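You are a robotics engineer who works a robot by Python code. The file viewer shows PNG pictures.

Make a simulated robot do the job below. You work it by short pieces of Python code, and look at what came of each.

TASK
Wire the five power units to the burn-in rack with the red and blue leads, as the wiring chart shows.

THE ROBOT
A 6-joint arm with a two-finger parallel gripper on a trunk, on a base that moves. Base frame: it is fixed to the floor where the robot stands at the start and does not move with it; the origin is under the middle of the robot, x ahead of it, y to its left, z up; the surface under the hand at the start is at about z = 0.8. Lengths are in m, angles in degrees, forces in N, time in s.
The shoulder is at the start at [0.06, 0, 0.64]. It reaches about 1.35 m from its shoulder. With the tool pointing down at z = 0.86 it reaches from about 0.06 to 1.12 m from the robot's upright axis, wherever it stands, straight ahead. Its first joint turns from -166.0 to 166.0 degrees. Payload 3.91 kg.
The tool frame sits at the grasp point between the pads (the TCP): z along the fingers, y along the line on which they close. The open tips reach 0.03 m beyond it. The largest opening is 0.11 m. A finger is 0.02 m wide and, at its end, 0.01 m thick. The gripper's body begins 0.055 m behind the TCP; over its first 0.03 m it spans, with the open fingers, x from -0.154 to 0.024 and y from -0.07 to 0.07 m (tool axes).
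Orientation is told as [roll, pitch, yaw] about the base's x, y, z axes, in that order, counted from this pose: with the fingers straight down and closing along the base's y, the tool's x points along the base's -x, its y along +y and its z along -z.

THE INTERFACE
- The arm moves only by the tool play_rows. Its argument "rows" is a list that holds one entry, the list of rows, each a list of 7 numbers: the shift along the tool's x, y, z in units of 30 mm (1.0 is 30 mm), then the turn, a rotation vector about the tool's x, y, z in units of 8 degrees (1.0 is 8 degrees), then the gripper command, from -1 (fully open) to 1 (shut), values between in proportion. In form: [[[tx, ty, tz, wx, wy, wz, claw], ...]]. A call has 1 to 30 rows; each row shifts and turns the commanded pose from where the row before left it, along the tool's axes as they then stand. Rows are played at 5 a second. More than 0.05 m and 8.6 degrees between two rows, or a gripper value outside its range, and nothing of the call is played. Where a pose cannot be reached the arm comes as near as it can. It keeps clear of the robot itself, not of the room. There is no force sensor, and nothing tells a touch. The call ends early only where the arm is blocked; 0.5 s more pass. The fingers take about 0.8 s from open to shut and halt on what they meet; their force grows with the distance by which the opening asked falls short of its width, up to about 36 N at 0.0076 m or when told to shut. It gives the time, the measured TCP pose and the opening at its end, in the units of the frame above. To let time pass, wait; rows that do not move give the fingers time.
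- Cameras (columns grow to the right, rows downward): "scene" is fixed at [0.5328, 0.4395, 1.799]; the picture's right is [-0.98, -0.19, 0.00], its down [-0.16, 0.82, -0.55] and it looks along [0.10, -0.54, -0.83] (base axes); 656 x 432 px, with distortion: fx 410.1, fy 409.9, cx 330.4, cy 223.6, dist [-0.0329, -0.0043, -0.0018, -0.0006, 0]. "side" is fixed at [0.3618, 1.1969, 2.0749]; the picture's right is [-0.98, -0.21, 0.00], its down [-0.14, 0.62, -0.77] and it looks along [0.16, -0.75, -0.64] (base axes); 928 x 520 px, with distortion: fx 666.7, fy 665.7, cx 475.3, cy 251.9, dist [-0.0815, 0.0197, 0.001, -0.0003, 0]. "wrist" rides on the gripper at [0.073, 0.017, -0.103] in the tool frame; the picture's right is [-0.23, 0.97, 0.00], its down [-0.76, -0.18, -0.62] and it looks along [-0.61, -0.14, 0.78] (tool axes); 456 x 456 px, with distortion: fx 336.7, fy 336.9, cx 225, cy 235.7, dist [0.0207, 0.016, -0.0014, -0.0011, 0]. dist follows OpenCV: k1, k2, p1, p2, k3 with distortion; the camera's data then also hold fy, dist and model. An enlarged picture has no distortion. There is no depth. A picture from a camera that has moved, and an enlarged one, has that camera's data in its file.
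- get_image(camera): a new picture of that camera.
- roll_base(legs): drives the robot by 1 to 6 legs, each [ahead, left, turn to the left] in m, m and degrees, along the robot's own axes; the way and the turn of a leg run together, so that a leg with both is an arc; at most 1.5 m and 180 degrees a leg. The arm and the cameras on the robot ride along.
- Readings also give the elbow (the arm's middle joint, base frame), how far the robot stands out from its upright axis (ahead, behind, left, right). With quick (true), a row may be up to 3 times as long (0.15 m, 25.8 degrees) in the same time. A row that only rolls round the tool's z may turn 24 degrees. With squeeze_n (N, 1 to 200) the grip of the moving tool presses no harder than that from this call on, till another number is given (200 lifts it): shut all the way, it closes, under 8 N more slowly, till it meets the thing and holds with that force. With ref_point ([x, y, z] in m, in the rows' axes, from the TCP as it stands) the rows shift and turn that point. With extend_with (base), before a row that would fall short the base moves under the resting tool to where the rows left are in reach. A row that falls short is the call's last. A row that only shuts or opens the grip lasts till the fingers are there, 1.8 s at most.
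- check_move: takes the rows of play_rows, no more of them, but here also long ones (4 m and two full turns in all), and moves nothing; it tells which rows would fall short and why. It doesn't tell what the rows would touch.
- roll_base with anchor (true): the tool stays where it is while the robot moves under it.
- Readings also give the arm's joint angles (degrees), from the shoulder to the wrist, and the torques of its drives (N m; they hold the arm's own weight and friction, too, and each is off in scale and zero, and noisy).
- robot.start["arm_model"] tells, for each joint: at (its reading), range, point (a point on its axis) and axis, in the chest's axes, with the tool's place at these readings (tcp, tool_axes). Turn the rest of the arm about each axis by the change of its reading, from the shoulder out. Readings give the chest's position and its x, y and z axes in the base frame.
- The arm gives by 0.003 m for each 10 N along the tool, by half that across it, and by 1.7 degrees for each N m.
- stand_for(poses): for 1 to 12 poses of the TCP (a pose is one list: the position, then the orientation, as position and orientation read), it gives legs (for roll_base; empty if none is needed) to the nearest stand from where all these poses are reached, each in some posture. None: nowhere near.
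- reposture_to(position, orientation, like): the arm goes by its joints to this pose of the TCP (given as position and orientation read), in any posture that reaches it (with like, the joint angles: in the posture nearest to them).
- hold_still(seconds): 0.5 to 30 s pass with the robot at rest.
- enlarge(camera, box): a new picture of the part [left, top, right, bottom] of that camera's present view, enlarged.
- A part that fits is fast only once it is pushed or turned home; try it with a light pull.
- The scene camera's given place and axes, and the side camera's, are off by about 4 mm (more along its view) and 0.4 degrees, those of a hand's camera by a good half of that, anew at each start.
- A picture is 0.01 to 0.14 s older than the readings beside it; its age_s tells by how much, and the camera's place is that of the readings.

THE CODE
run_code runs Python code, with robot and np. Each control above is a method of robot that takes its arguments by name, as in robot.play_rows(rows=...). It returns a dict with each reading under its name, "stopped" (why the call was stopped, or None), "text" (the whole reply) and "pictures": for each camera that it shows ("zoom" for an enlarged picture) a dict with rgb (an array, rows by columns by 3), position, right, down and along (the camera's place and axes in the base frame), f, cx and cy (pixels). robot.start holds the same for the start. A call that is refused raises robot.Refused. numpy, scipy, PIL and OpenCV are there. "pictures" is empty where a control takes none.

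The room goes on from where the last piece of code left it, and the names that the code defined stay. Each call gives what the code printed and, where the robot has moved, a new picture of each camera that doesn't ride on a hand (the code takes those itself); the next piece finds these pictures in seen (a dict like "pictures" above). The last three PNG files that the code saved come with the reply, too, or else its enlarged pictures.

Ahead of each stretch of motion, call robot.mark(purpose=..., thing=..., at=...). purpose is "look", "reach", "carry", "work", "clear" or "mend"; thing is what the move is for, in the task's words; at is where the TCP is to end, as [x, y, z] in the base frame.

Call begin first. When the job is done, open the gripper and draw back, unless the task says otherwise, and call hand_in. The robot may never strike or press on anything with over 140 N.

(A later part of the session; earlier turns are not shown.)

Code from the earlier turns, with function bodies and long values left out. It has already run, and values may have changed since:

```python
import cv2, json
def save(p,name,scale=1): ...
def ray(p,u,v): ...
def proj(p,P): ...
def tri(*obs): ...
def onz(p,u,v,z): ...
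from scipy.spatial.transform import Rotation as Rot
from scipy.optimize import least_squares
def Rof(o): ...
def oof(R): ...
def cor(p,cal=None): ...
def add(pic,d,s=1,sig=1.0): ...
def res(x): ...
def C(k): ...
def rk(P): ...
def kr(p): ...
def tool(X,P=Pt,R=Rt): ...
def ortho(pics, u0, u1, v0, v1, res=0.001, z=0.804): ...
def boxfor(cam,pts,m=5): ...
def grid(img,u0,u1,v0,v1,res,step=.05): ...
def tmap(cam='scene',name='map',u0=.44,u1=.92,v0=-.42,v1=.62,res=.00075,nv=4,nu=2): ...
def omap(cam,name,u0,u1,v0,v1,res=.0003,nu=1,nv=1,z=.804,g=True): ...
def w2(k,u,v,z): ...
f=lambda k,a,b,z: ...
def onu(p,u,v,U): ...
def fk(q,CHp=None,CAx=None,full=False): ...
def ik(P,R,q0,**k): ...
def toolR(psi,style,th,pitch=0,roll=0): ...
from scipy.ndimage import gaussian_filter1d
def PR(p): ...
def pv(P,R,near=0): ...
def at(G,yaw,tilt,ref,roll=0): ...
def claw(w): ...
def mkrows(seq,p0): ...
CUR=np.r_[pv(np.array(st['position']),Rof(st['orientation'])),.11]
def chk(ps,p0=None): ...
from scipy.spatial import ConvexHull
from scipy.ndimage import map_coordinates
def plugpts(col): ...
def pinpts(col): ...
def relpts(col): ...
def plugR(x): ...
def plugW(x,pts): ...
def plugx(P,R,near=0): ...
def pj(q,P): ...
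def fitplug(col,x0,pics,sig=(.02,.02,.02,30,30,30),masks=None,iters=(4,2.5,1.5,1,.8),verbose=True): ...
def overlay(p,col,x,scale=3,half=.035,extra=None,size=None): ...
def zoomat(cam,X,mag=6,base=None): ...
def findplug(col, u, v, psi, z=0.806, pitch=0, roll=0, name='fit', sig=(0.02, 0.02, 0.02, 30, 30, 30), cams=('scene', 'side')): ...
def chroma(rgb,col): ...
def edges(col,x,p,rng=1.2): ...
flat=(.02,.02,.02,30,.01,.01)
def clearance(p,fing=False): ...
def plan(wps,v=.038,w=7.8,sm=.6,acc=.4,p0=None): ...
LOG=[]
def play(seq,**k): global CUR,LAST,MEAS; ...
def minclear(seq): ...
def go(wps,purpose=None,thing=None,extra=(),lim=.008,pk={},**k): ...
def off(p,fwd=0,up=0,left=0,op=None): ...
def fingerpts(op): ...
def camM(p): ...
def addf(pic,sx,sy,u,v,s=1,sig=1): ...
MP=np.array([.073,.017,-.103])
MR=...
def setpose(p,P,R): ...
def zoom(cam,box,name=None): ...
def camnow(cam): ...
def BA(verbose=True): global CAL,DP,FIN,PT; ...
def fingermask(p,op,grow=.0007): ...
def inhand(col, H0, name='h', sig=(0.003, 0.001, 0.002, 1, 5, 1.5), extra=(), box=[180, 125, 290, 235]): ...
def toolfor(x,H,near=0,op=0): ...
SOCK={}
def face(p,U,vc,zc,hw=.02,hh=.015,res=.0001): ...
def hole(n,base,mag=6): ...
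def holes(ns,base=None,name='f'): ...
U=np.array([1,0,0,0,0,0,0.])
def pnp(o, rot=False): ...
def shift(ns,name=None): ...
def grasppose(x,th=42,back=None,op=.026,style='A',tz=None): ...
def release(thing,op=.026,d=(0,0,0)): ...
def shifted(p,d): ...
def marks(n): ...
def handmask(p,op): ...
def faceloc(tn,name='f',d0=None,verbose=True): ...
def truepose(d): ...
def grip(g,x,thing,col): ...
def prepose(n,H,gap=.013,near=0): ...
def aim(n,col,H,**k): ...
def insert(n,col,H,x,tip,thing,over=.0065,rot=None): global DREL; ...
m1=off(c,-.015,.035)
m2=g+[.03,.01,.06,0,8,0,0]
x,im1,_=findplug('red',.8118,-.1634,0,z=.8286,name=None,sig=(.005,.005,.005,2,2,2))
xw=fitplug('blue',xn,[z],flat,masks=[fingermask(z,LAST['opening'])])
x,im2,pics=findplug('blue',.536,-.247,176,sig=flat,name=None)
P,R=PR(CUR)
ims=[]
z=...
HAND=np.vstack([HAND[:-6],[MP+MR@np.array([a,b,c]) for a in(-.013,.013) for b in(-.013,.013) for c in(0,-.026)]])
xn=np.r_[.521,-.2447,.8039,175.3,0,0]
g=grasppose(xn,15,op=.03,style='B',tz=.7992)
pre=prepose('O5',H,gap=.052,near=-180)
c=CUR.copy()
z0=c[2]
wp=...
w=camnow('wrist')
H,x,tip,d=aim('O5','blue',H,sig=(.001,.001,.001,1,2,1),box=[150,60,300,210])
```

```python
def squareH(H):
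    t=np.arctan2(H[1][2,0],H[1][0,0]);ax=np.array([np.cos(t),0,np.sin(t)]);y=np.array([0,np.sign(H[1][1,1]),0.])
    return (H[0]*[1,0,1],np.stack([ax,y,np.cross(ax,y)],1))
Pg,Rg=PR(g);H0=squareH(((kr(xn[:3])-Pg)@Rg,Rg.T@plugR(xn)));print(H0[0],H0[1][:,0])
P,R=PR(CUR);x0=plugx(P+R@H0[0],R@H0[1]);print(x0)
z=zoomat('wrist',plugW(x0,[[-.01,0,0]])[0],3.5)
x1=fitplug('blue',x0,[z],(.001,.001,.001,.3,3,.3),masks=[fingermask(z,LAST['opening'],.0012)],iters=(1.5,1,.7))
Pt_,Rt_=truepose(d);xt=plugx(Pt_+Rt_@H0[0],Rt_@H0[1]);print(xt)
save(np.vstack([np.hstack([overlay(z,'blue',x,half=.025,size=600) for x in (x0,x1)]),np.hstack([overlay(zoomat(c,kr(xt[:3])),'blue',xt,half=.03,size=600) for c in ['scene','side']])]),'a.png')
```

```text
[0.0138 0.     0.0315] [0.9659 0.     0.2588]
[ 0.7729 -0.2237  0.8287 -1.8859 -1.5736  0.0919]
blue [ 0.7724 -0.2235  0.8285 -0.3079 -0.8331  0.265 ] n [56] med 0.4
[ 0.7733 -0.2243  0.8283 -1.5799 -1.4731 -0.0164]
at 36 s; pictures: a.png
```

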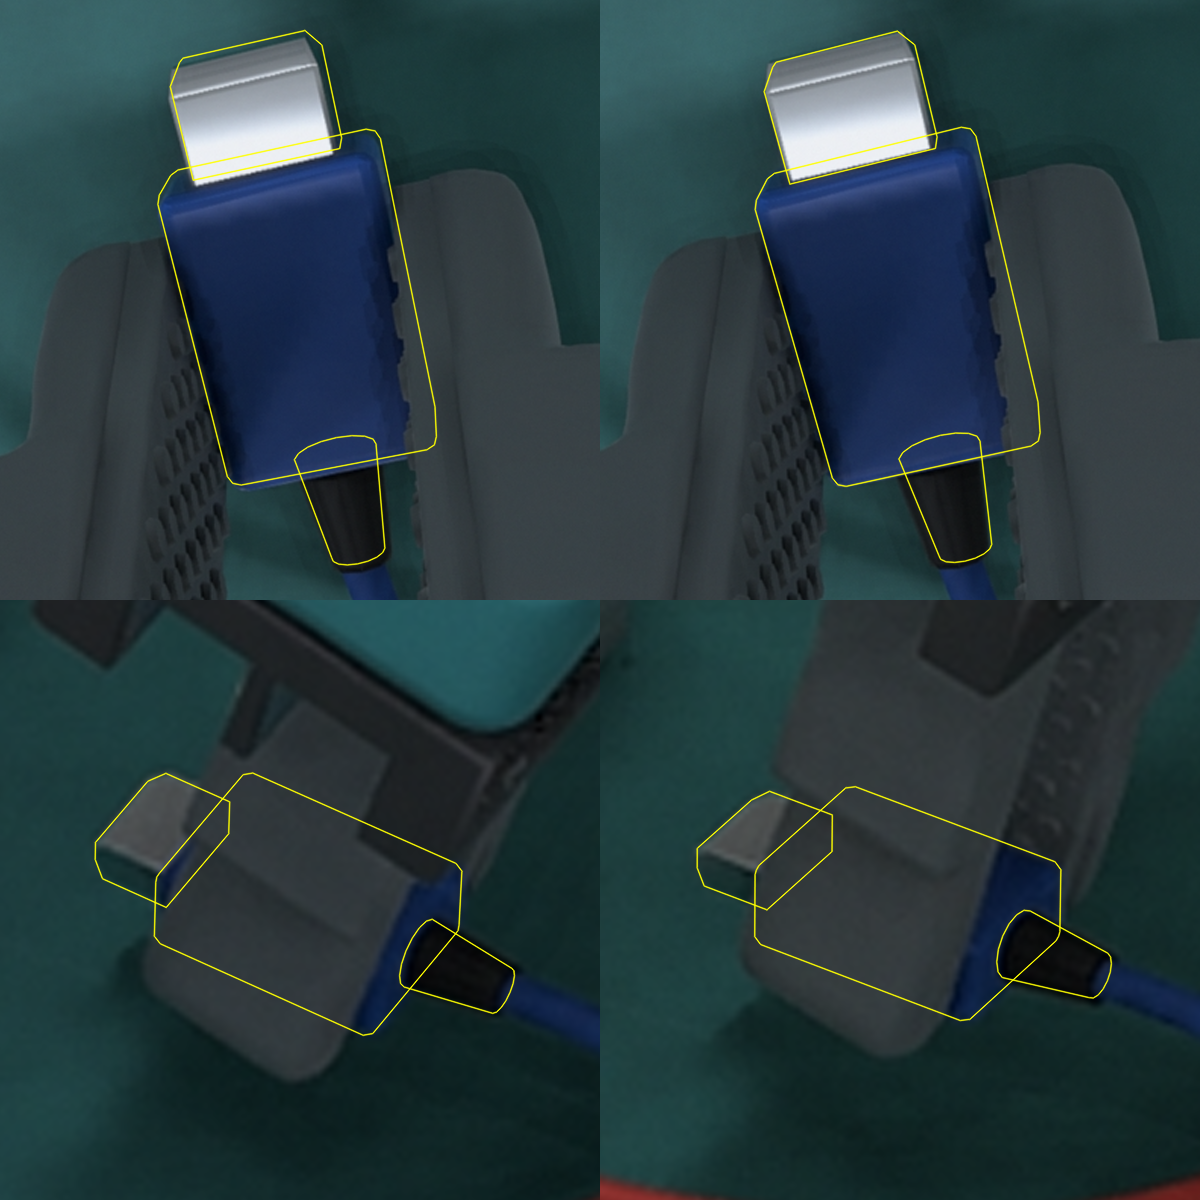

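```python
def refplug(col,n):
    z=zoomat('wrist',kr(SOCK[n]+[-.013,0,0]),3.5);x=fitplug(col,np.r_[SOCK[n],0,0,0],[z],(.003,.003,.00002,2,.01,.01));return x,z
xa,za=refplug('red','I5')
H=((kr(x1[:3])-P)@R,R.T@plugR(np.r_[x1[:3],-.5,-1.1,.1]))
p1=toolfor(np.r_[SOCK['O5']+[-.013,0,0]-d[:3],0,0,0],H,-180);print(p1)
r=go([p1],'carry','blue lead to unit 5 OUT',v=.015)
xb,zb=refplug('red','I5');dn=d.copy();dn[:2]-=(xb-xa)[:2];print(dn)
P,R=PR(CUR);x0=plugx(P+R@H[0],R@H[1]);z=zoomat('wrist',plugW(x0,[[-.005,0,0]])[0],3)
x1=fitplug('blue',x0,[z],(.001,.001,.0005,.5,1,.3),masks=[fingermask(z,LAST['opening'],.0012)],iters=(1.5,1,.7))
xt=x1+np.r_[dn[:3],0,0,0];print(xt)
sl=kr(SOCK['O5']+np.array([[-.0006,a,b] for a in(-.0067,.0067) for b in(-.0029,.0029)]))
save(np.hstack([overlay(z,'blue',x1,half=.03,size=500)]+[overlay(zoomat(c,kr(xt[:3])),'blue',xt,half=.032,size=500,extra=sl) for c in ['scene','side']]),'a.png')
w=camnow('wrist');save(w,'w.png',2)
```

```text
red [ 0.8248 -0.1628  0.8286  0.173   0.0004 -0.    ] n [96] med 0.76
[   0.7908   -0.2224    0.8563 -181.3864  -14.5285   -0.0185    0.    ]
5 rows {'table': 0.086, 'wall': 0.105, 'units': 0.058, 'rack': 0.039, 'chart': 0.096} {'table': 0.0247, 'units': 0.0158, 'rack': 0.0908}
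t 37.7 meas [   0.7898   -0.223     0.8567 -181.0795  -14.4       0.    ] err mm [-0.9 -0.6  0.4] deg [0.31 0.13 0.02] open 0.0169 q [40.3, 14.4, 0.0, 95.7, 5.4, 56.2, 159.1]
red [ 0.8237 -0.1628  0.8286  0.0733  0.0003  0.    ] n [72] med 0.96
[ 0.0014 -0.0008 -0.0004 -0.1112 -0.0972  0.309 ]
blue [ 0.8115 -0.2227  0.8289  0.0703  0.1363  0.1178] n [55] med 0.34
[ 0.8128 -0.2235  0.8285  0.0703  0.1363  0.1178]
at 38 s; pictures: scene, side, a.png, w.png
```

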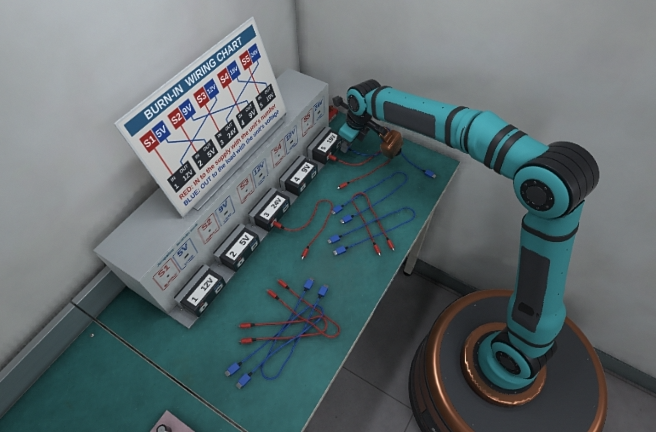

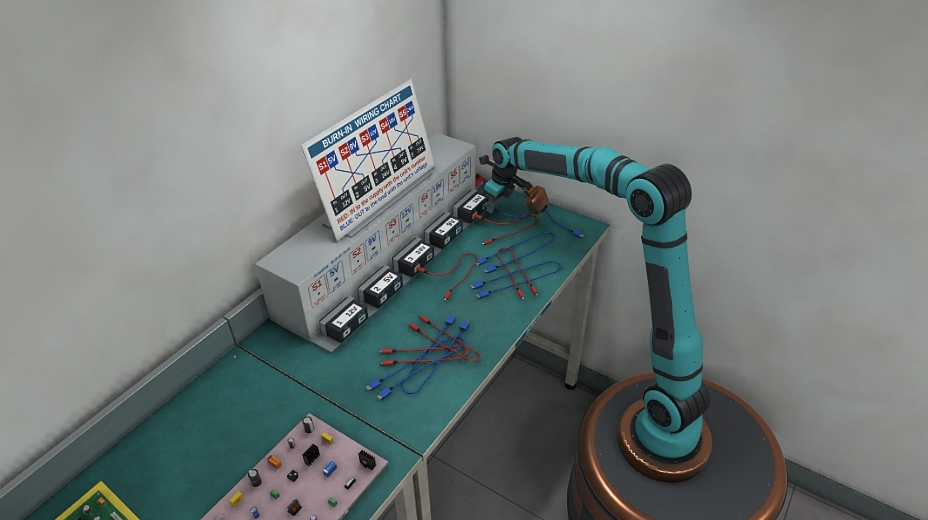

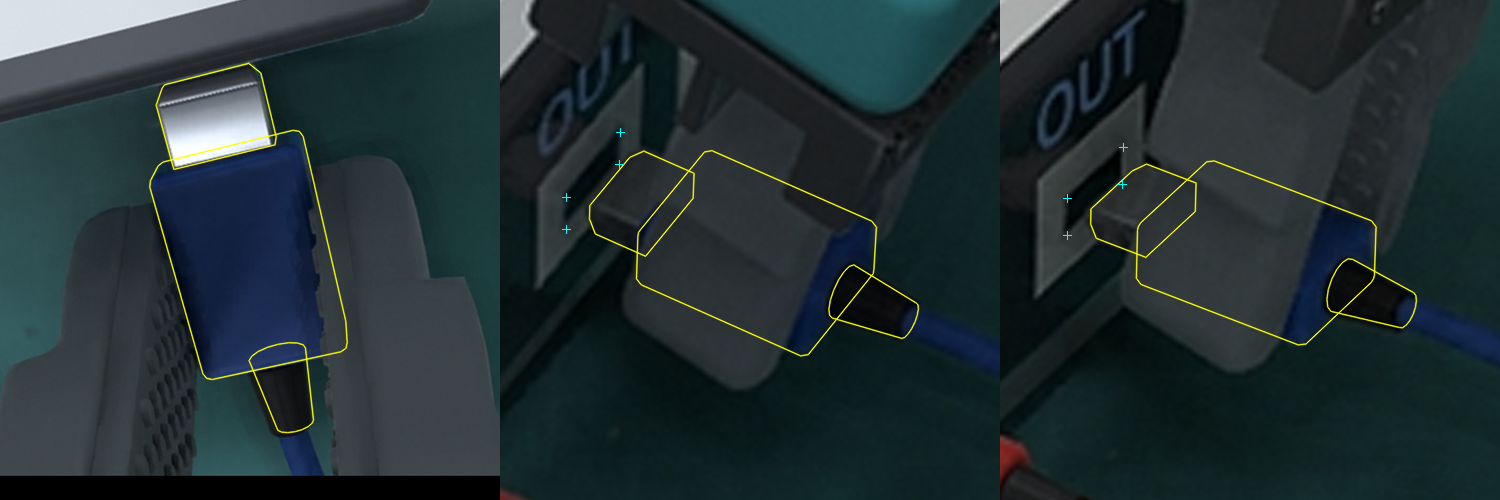

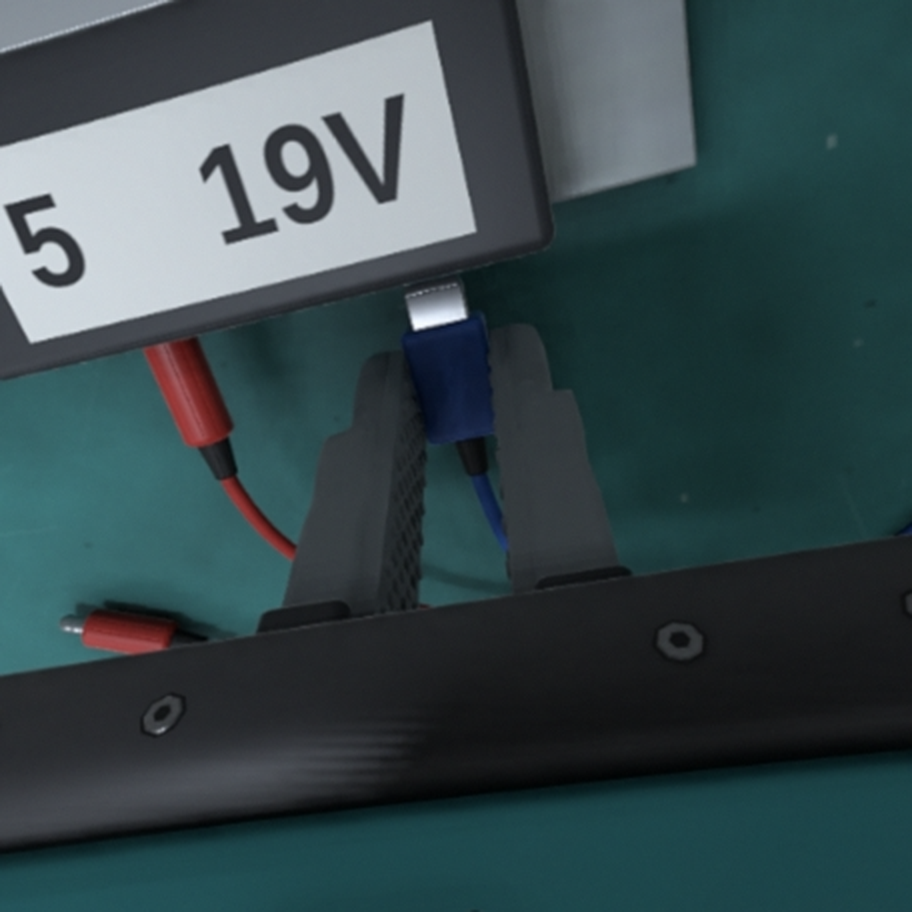

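```python
def ortho1(p,u0,u1,v0,v1,z,res=.0001):
    q=cor(p);us=np.arange(u1,u0,-res);vs=np.arange(v1,v0,-res);V,Uu=np.meshgrid(vs,us);uv=pj(q,kr(np.stack([Uu.ravel(),V.ravel(),np.full(V.size,z)],1)))
    return cv2.remap(p['rgb'],uv[:,0].reshape(V.shape).astype(np.float32),uv[:,1].reshape(V.shape).astype(np.float32),cv2.INTER_CUBIC),us,vs
def label(i):
    v=SOCK['O%d'%i][1];p=zoomat('wrist',kr([.838,v,.8536]),2.5);im,us,vs=ortho1(p,.82,.85,v-.025,v+.015,.8536);g=cv2.GaussianBlur(im.astype(np.float32).mean(2),(0,0),1.5)
    a=-np.gradient(g[:,150:300].mean(1));a[:130]=0;b=-np.gradient(g[120:150].mean(0));b[:320]=0
    f=lambda a:(lambda w:(w@np.arange(len(a)))/w.sum())(np.clip(a-.6*a.max(),0,None))
    return np.array([us[0]-f(a)*1e-4,vs[0]-f(b)*1e-4])
l0=label(5);print(l0)
c=CUR.copy();gap=.0125
robot.mark(purpose='work',thing='push blue plug into unit 5 OUT',at=[float(a) for a in kr((c+U*gap)[:3])])
play([c+U*a for a in [.003,.006,.0095,gap]]);print(LOG[-2][4][5],LOG[-1][4][5])
l1=label(5);adv=gap-(l1-l0)[0];print('advanced',adv,l1-l0)
if adv>.006:
    play([c+U*(gap+a) for a in [.0025,.0045,.0055]]);print(LOG[-1][4][5]);l1=label(5);print('advanced',gap+.0055-(l1-l0)[0],l1-l0)
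xs=np.r_[SOCK['O5'],0,0,0]
save(np.hstack([overlay(zoomat(c_,kr(xs[:3])),'blue',xs,half=.032,size=600) for c_ in ['scene','side']]),'a.png')
```

```text
[ 0.8293 -0.2454]
t 39.1 meas [   0.8005   -0.2239    0.8559 -181.4034  -13.8       0.0971] err mm [-2.8 -1.5 -0.4] deg [-0.02  0.73  0.12] open 0.0169 q [39.9, 15.4, 0.0, 94.2, 5.0, 57.1, 159.7]
-0.34 -2.27
advanced 0.009599916945350052 [ 0.0029 -0.0007]
t 39.8 meas [   0.8037   -0.2229    0.8567 -181.3029  -13.5       0.0972] err mm [-5.1 -0.5  0.4] deg [0.08 1.03 0.12] open 0.0169 q [39.8, 15.8, 0.0, 93.7, 4.9, 57.6, 159.8]
-4.17
advanced 0.012223111788343108 [ 0.0058 -0.0025]
at 40 s; pictures: scene, side, a.png
```

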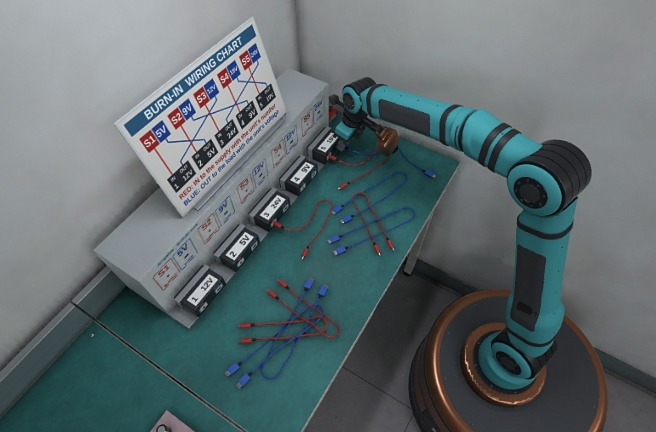

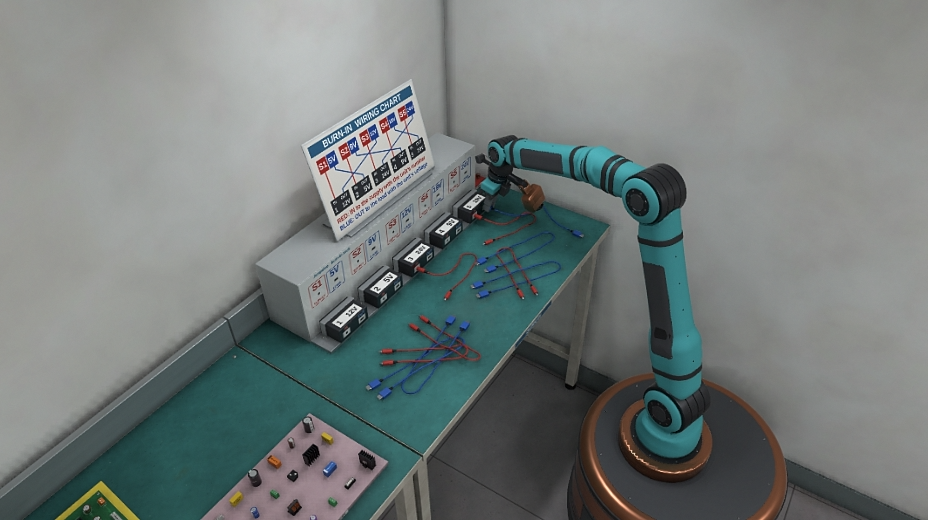

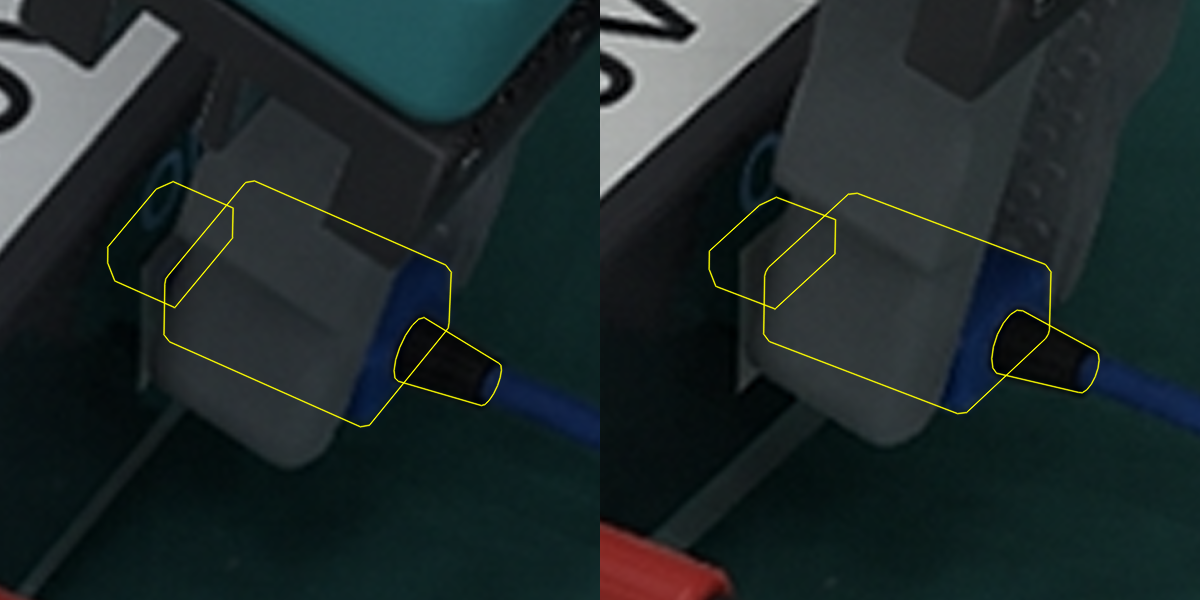

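```python
c=CUR.copy();play([c-U*.004,c-U*.0072]);print(LOG[-1][4][5]);l1=label(5);print('advanced',gap+.0055-.0072-(l1-l0)[0],l1-l0)
xn,im,_=findplug('red',.735,-.10,65,sig=flat)
save(np.vstack([im,np.hstack([overlay(zoomat(c_,kr(xs[:3])),'blue',xs,half=.032) for c_ in ['scene','side']])]),'a.png')
z=zoomat('side',kr([.68,-.2,.82]),5);save(z,'b.png')
```

```text
t 40.5 meas [   0.8033   -0.2229    0.8563 -181.1044  -14.4       0.0969] err mm [ 1.7 -0.5  0. ] deg [0.28 0.13 0.12] open 0.0169 q [40.0, 15.3, 0.0, 94.4, 5.3, 56.4, 159.4]
0.79
advanced 0.011933608165498015 [-0.0011  0.0001]
red [ 0.7382 -0.0878  0.8051 66.1956  0.0001  0.    ] n [83, 81] med 0.16
at 40 s; pictures: scene, side, fit.png, a.png, b.png
```

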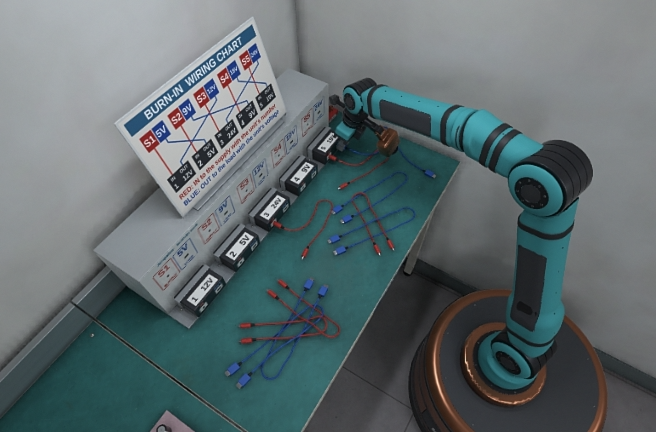

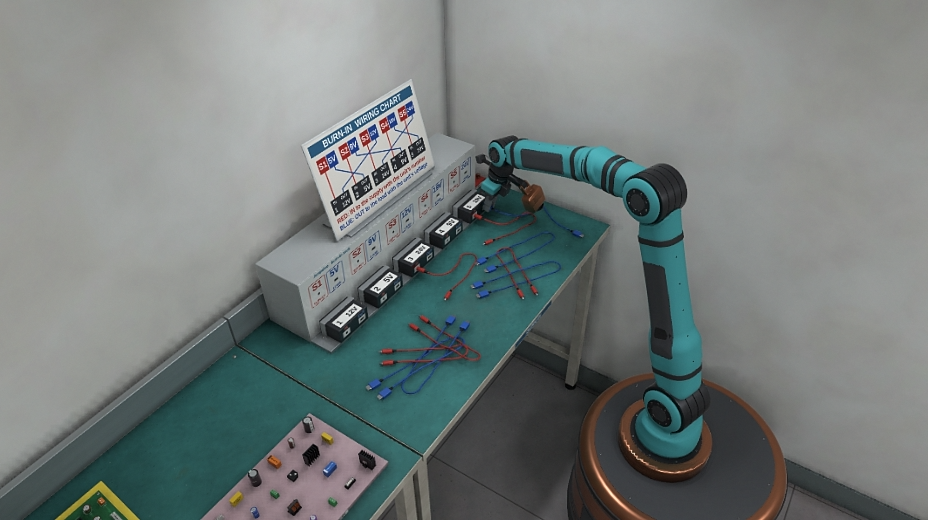

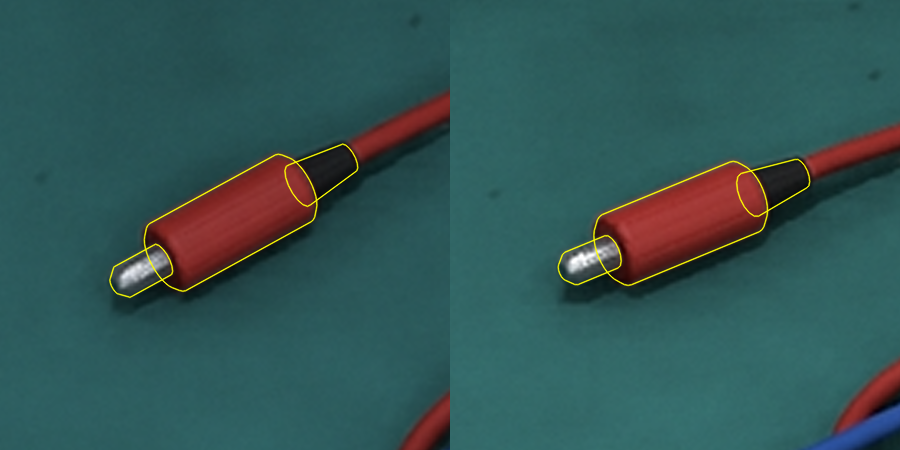

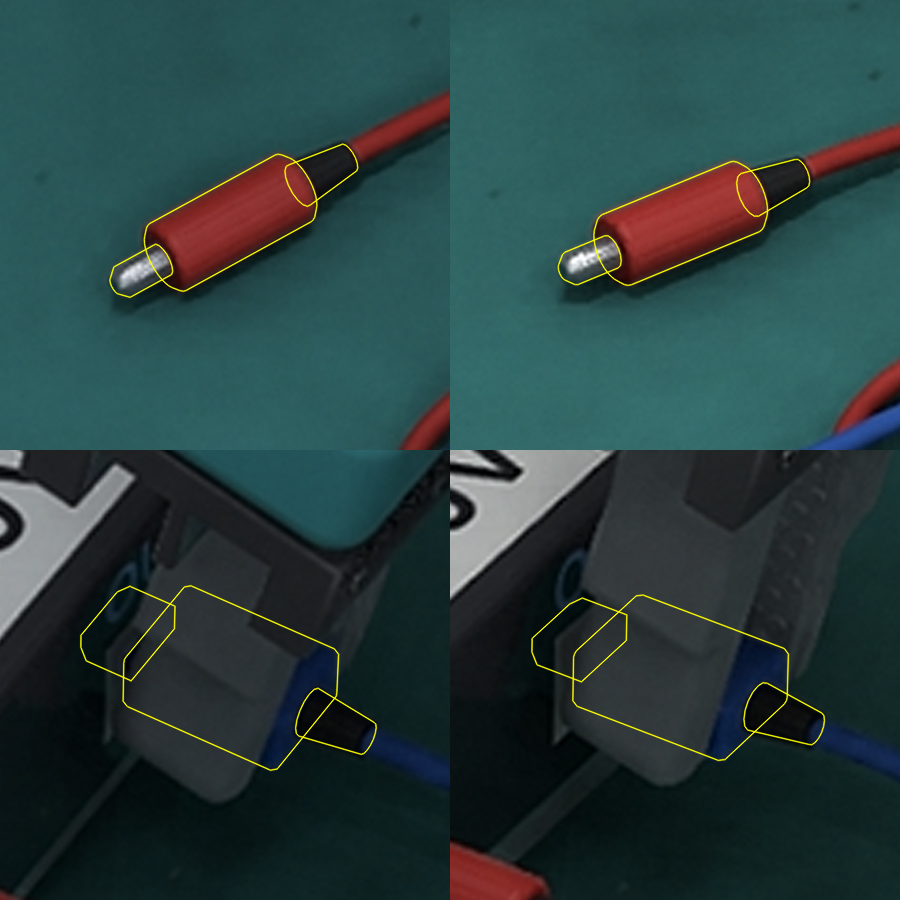

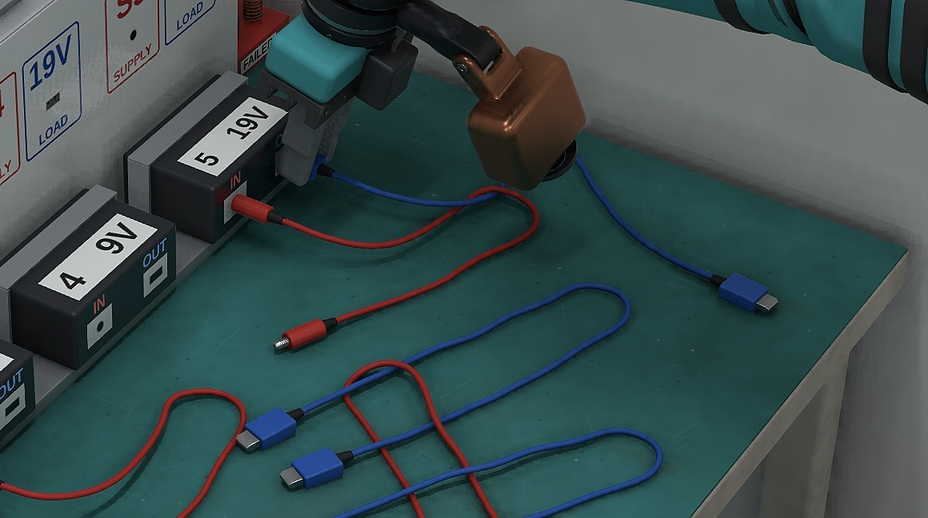

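```python
def hover(col,xn,op=None,sig=flat,show=True):
    z=zoomat('wrist',plugW(xn,[[-.012,0,0]])[0],4);xw=fitplug(col,xn,[z],sig,masks=[fingermask(z,LAST['opening'])])
    if show: save(overlay(z,col,xw,half=.022),'h.png')
    return xw
g=grasppose(xn,42);print(g)
release('blue plug in unit 5 OUT',op=.029,d=(.001,0,0));c=CUR.copy()
wp=[c+[-.008,.003,.045,0,0,0,0],np.r_[.73,-.15,.93,-130,-3,0,.028],np.r_[.70,-.13,.93,-30,22,0,.026],np.r_[.712,-.13,.89,50,40,0,.026],off(g,-.008,.02)]
r=go(wp,'reach','free end of red lead 5',w=8.3,sm=1.2)
xw=hover('red',xn)
x,im1,_=findplug('blue',.812,-.2234,0,z=.8286,name=None,sig=(.005,.005,.005,2,2,2))
z=zoomat('side',kr([.7,-.22,.82]),5);save(z,'b.png')
# frames round the rack sockets
ims=[]
for n in ['S3','L3']:
    p=zoomat('side',kr(SOCK[n]));im,vs,zs=face(p,*SOCK[n],hw=.04,hh=.05,res=.0002);ims.append(im)
save(np.hstack(ims),'a.png')
```

```text
[ 0.7259 -0.1157  0.8285 66.1956 42.      0.      0.026 ]
t 41.1 meas [   0.8012   -0.2233    0.8576 -181.2045  -14.5       0.0968] err mm [-1.4 -1.   1.3] deg [0.18 0.03 0.12] open 0.0288 q [40.0, 15.2, 0.0, 94.5, 5.3, 56.4, 159.4]
33 rows {'table': 0.062, 'wall': 0.068, 'units': 0.052, 'rack': 0.03, 'chart': 0.082} {'table': 0.0195, 'units': 0.0085, 'rack': 0.0835}
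t 48.7 meas [ 0.7233 -0.1239  0.8482 66.2534 42.1    -0.0742] err mm [ 0.6 -0.9 -0.3] deg [ 0.06  0.1  -0.07] open 0.0268 q [44.6, 10.8, 0.0, 106.4, 45.5, 70.1, -109.4]
red [ 0.7374 -0.0874  0.8047 66.3967 -0.0003  0.    ] n [63] med 0.48
blue [ 0.8261 -0.2252  0.8261 -0.2616 -2.1206 -0.3899] n [88] med 0.38
at 49 s; pictures: scene, side, h.png, b.png, a.png
```

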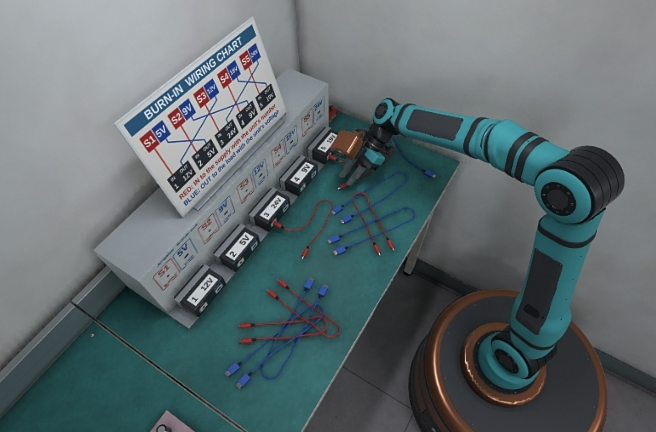

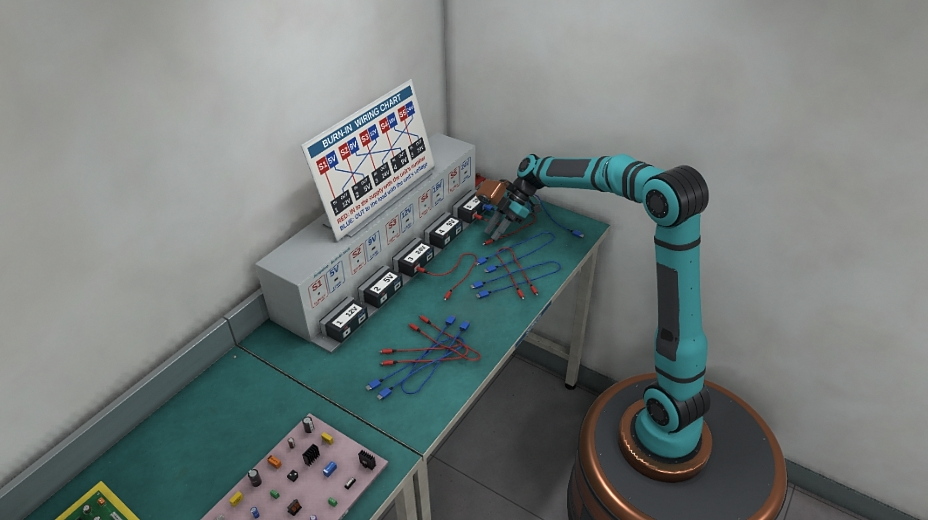

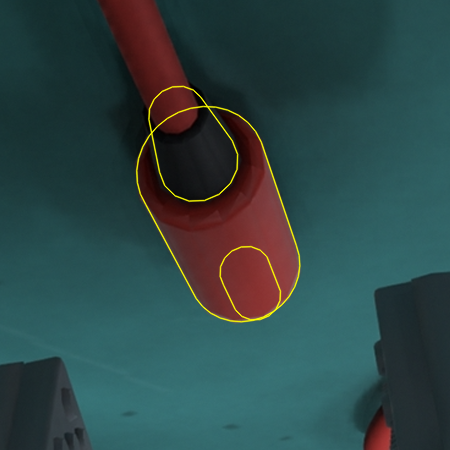

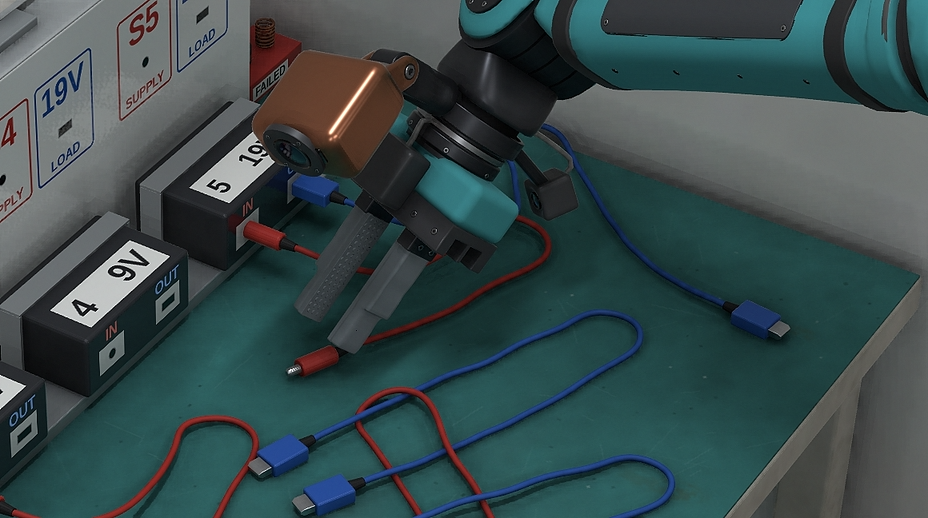

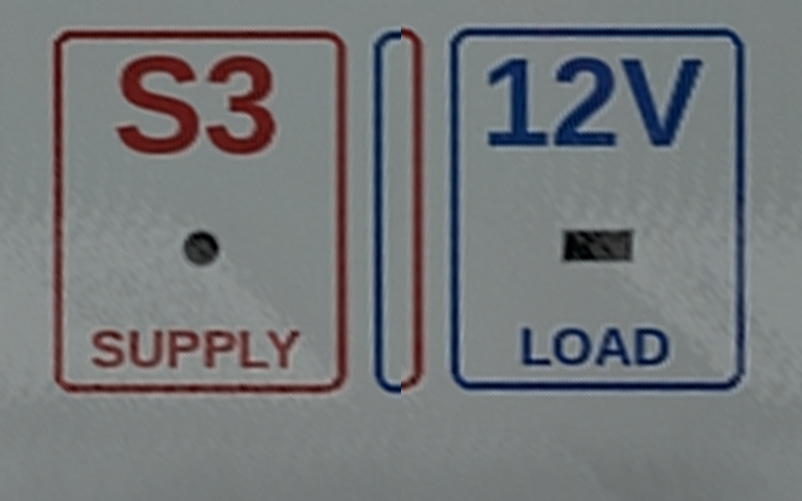

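```python
FRAME=(.0284,.0426,-.0278)
for i in range(5): SOCK['S%d'%(i+1)]=np.array([.8998,.439-.15*i,.9287]);SOCK['L%d'%(i+1)]=np.array([.8998,.3744-.15*i,.9287])
xn=np.r_[(xw[:2]+xn[:2])/2,xw[2],66.3,0,0];g=grasppose(xn,42,tz=xn[2]-.0057)
H=grip(g,xn,'free end of red lead 5','red');assert .009<LAST['opening']<.012
pre=prepose('S5',H,gap=.014);c=CUR.copy()
r=go([off(c,0,.03),np.r_[.77,-.135,.93,30,42,0,0],pre+[-.03,0,0,0,0,0,0],pre],'carry','red lead to supply S5',v=.028,sm=1.0)
w=camnow('wrist');save(w,'w.png',2)
H,x,tip,d=aim('S5','red',H,sig=(.001,.001,.002,1,3,1))
```

```text
({'table': 0.041, 'wall': 0.069, 'units': 0.049, 'rack': 0.09, 'chart': 0.11}, {'table': -0.001, 'units': 0.0663, 'rack': 0.1413})
t 50.2 meas [ 0.7254 -0.116   0.8295 66.2205 42.2    -0.    ] err mm [-0.1 -0.4  1.5] deg [-0.08  0.2  -0.  ] open 0.0102 q [44.0, 11.6, 0.0, 107.7, 46.3, 68.3, -110.5]
12 rows {'table': 0.051, 'wall': 0.076, 'units': 0.049, 'rack': 0.052, 'chart': 0.033} {'table': 0.0094, 'units': 0.0393, 'rack': 0.0162}
t 53.1 meas [ 0.8556 -0.1625  0.9513  0.0546 42.1002  0.1484] err mm [ 0.3 -1.5 -0.7] deg [0.05 0.1  0.15] open 0.0102 q [36.2, 9.6, 0.0, 96.8, 19.3, 33.8, -27.8]
hand shift mm [ 1.3   0.59 -0.48] deg [ 0.13 -0.1   0.15] {'L4': 44, 'S5': 29, 'L5': 29} med 0.13
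red [ 0.8905 -0.1611  0.9277  1.0325  1.2764  0.    ] n [35] med 0.44
in tool [-0.0099 -0.0001  0.0416] axis [-0.7577  0.018   0.6523] tilt 40.7
plug [ 0.8918 -0.1604  0.9273  1.1818  1.3793  0.1329] tip-socket mm [ 0.98  0.75 -1.17]
at 53 s; pictures: scene, side, w.png, f.png, h.png
```

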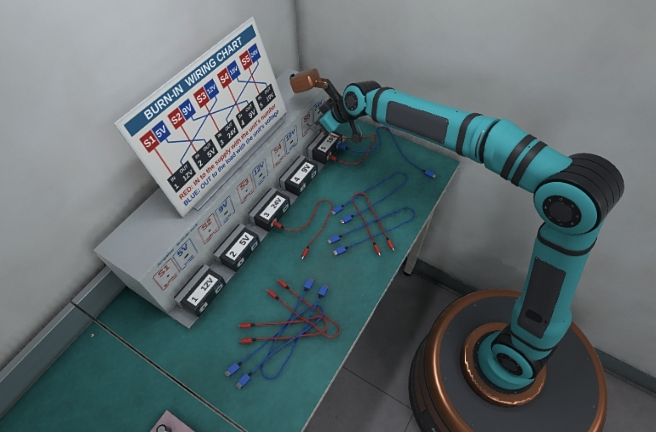

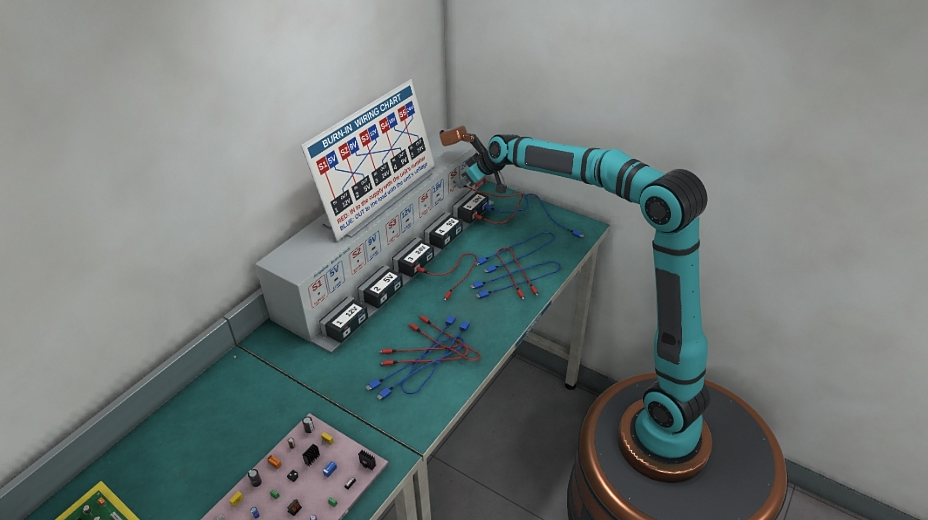

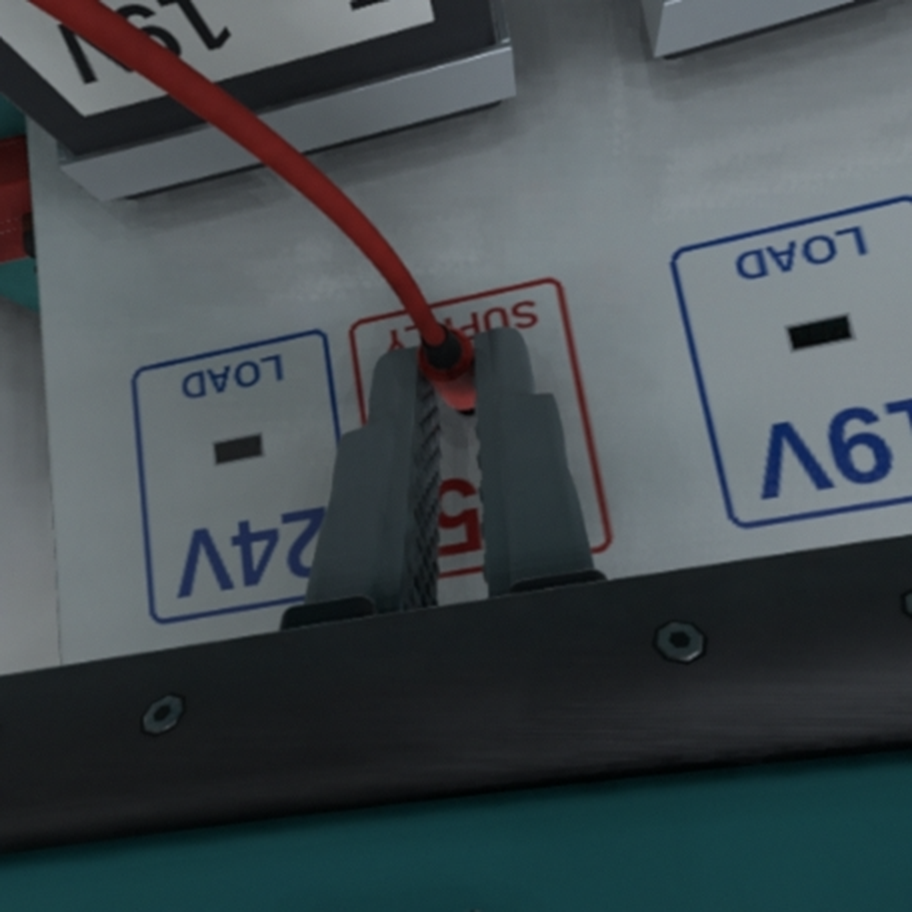

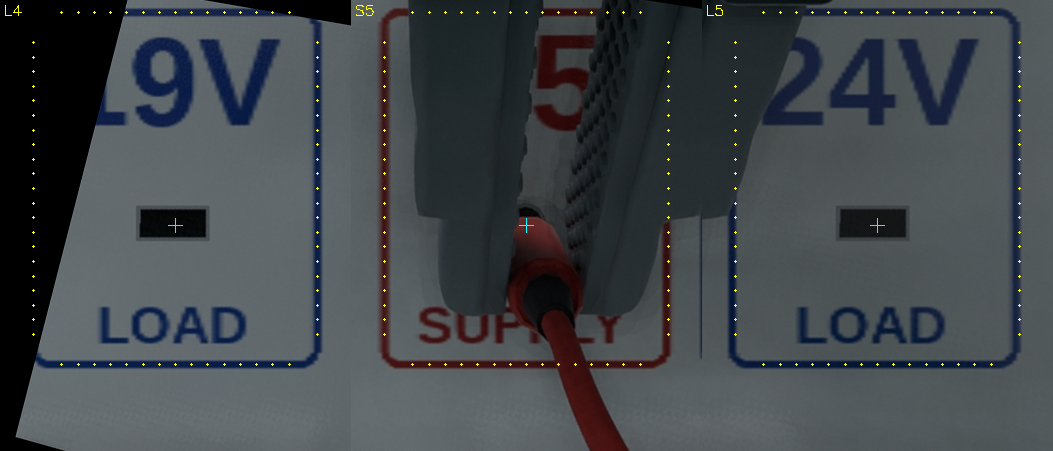

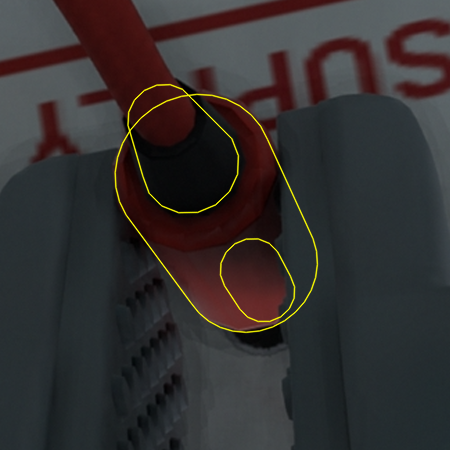

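```python
base=camnow('wrist');pics={n:zoomat('wrist',kr(SOCK[n]),2.4,base) for n in ['L4','S5','L5']}
def lineobs(n,p,d,rng=.002):
    X,N=marks(n);q=shifted(p,d);ss=np.linspace(-rng,rng,61);e=[];G=cv2.GaussianBlur(p['rgb'].astype(np.float32),(0,0),.8);M=handmask(p,LAST['opening'])
    for i,(x_,n_) in enumerate(zip(X,N)):
        uv=pj(q,kr(x_+ss[:,None]*n_))
        if uv.min()<2 or uv.max()>453 or M[uv[:,1].astype(int),uv[:,0].astype(int)].any(): continue
        c=np.stack([map_coordinates(G[...,k],[uv[:,1],uv[:,0]],order=1) for k in range(3)],1)
        g=-c[:,1];g=g-np.percentile(g,15);m=int(np.argmax(g))
        if g[m]<15 or m<8 or m>52 or c.min()<2: continue
        w_=np.clip(g-.5*g[m],0,None);t=w_@ss/w_.sum();a=pj(q,kr(x_+t*n_));tg=pj(q,kr(x_+t*n_+.001*np.cross([1,0,0],n_)))-a;k=np.linalg.norm(tg)
        e.append(np.r_[i,a,np.array([tg[1],-tg[0]])/k/k])
    return np.array(e)
E={n:lineobs(n,p,d) for n,p in pics.items()};print({n:len(e) for n,e in E.items()})
hs={n:hole(n,base) for n in ['L4','L5']};print({n:(h['X'],h.get('size')) for n,h in hs.items()})
def r(y):
    global FRAME
    FRAME=tuple(y[7:10])
    for i in range(5): SOCK['L%d'%(i+1)][1]=.439-.15*i-y[6]
    o=[((pj(shifted(pics[n],y[:6]),kr(marks(n)[0][e[:,0].astype(int)]))-e[:,1:3])*e[:,3:5]).sum(1)/.1 for n,e in E.items()]
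    for n,h in hs.items():
        if h['X'] is not None: o.append((pj(shifted(h['p'],y[:6]),kr(SOCK[n]+[-.0004,0,0]))-h['uv'])/.3)
    return np.concatenate(o+[y[:3]/.003,y[3:6]/.3])
so=least_squares(r,np.r_[d,.0646,FRAME],x_scale=[.001]*3+[.1]*3+[.001]*4,loss='soft_l1');r(so.x);print(so.x*[1e3,1e3,1e3,1,1,1,1e3,1e3,1e3,1e3],np.median(abs(so.fun)),so.fun[-10:-6])
# in-hand fit with hard priors
import types
def fitplug(col,x0,pics,sig=(.02,.02,.02,30,30,30),masks=None,iters=(4,2.5,1.5,1,.8),verbose=True):
    x=np.array(x0,float);x0=x.copy();pts=plugpts(col);qs=[cor(p) for p in pics];ch=[chroma(p['rgb'],col) for p in pics]
    sig=np.array(sig,float);ca,sa=np.cos(np.radians(x0[3])),np.sin(np.radians(x0[3]));T=np.eye(6);T[:2,:2]=[[ca,sa],[-sa,ca]]
    if col=='red': sig[5]=.01
    for rng in iters:
        E=[]
        for k,(q,c) in enumerate(zip(qs,ch)):
            W=plugW(x,pts);uv=pj(q,W);hv=ConvexHull(uv).vertices;ppm=q['f']/((W.mean(0)-q['position'])@q['along'])/1000
            occ=[cv2.convexHull(pj(q,plugW(x,f(col))).astype(np.float32)) for f in (pinpts,relpts)]
            pinhid=(q['position']-kr(x[:3]))@plugR(x)[:,0]<-.03 and pics[k]['cam']=='wrist'
            if pinhid: occ=occ[1:]
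            cen=uv[hv].mean(0);step=.7*ppm;acc=0
            for i,j in zip(hv,np.roll(hv,-1)):
                e=uv[j]-uv[i];l=np.linalg.norm(e)
                if l<1e-6: continue
                n=np.array([e[1],-e[0]])/l
                if n@(uv[i]-cen)<0:n=-n
                while acc<l:
                    t=acc/l;acc+=step;p=uv[i]+t*e
                    if any(cv2.pointPolygonTest(o,(float(p[0]),float(p[1])),True)>-.6*ppm for o in occ): continue
                    if not(3<p[0]<c.shape[1]-4 and 3<p[1]<c.shape[0]-4): continue
                    if masks is not None and masks[k] is not None and masks[k][int(p[1]),int(p[0])]: continue
                    R_=max(rng*ppm,3.5);s=np.linspace(-R_,R_,41);pr=map_coordinates(c,[p[1]+s*n[1],p[0]+s*n[0]],order=1,mode='nearest')
                    g=-np.gradient(gaussian_filter1d(pr,1.2));m=int(np.argmax(g))
                    if pr[:m+1].max()-pr[m:].min()<18 or pr[:m+1].max()<15 or m in(0,40): continue
                    w=np.clip(g-.5*g[m],0,None)*(abs(np.arange(41)-m)<9);sm=(w@s)/w.sum()
                    E.append((k,pts[i]+t*(pts[j]-pts[i]),p+sm*n,n,max(.7,.3*ppm)))
                acc-=l
        G=[(qs[k],np.array([e[1] for e in E if e[0]==k]),np.array([e[2] for e in E if e[0]==k]),np.array([e[3] for e in E if e[0]==k]),np.array([e[4] for e in E if e[0]==k])) for k in range(len(qs)) if any(e[0]==k for e in E)]
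        def rob(a): return np.sign(a)*np.sqrt(np.log1p(a*a)) if rng<2 else np.sign(a)*np.sqrt(2*(np.sqrt(1+a*a)-1))
        def r(y): return np.concatenate([rob(((pj(q,plugW(y,m))-t)*n).sum(1)/s) for q,m,t,n,s in G]+[T@(y-x0)/sig])
        so=least_squares(r,x,x_scale=[.001]*3+[2]*3);x=so.x
    if verbose: print(col,x,'n',[len(g[1]) for g in G],'med',np.median(abs(so.fun[:-6])).round(2))
    return x
Pg,Rg=PR(g);H0=((kr(xn[:3])-Pg)@Rg,Rg.T@plugR(xn));print(H0[0])
SIGH=(.0005,.001,.002,1,3,1)
H,x,tip,d=aim('S5','red',H0,sig=SIGH,extra=('scene','side'))
```

```text
{'L4': 40, 'S5': 24, 'L5': 50}
{'L4': (array([ 0.8998, -0.0753,  0.9291]), (np.int32(135), np.int32(59))), 'L5': (array([ 0.8998, -0.226 ,  0.9293]), (np.int32(137), np.int32(59)))}
[  0.442    0.5247  -0.7299   0.1472  -0.0932   0.1901  64.3126  28.4919  42.3654 -28.4403] 0.10404454171577915 [-18.9744  -0.0958 -16.7553   0.5742]
[-0.0071 -0.      0.0377]
hand shift mm [ 0.41  0.54 -0.7 ] deg [ 0.16 -0.08  0.2 ] {'L4': 42, 'S5': 29, 'L5': 39} med 0.13
red [ 0.887  -0.1606  0.9286  0.6608 -0.039   0.    ] n [37, 7, 11] med 0.37
in tool [-0.0079  0.0004  0.0385] axis [-0.7426  0.0115  0.6696] tilt 42.0
plug [ 0.8874 -0.16    0.928   0.8558  0.0428  0.1554] tip-socket mm [-3.42  1.13 -0.71]
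at 53 s; pictures: f.png, h.png
```

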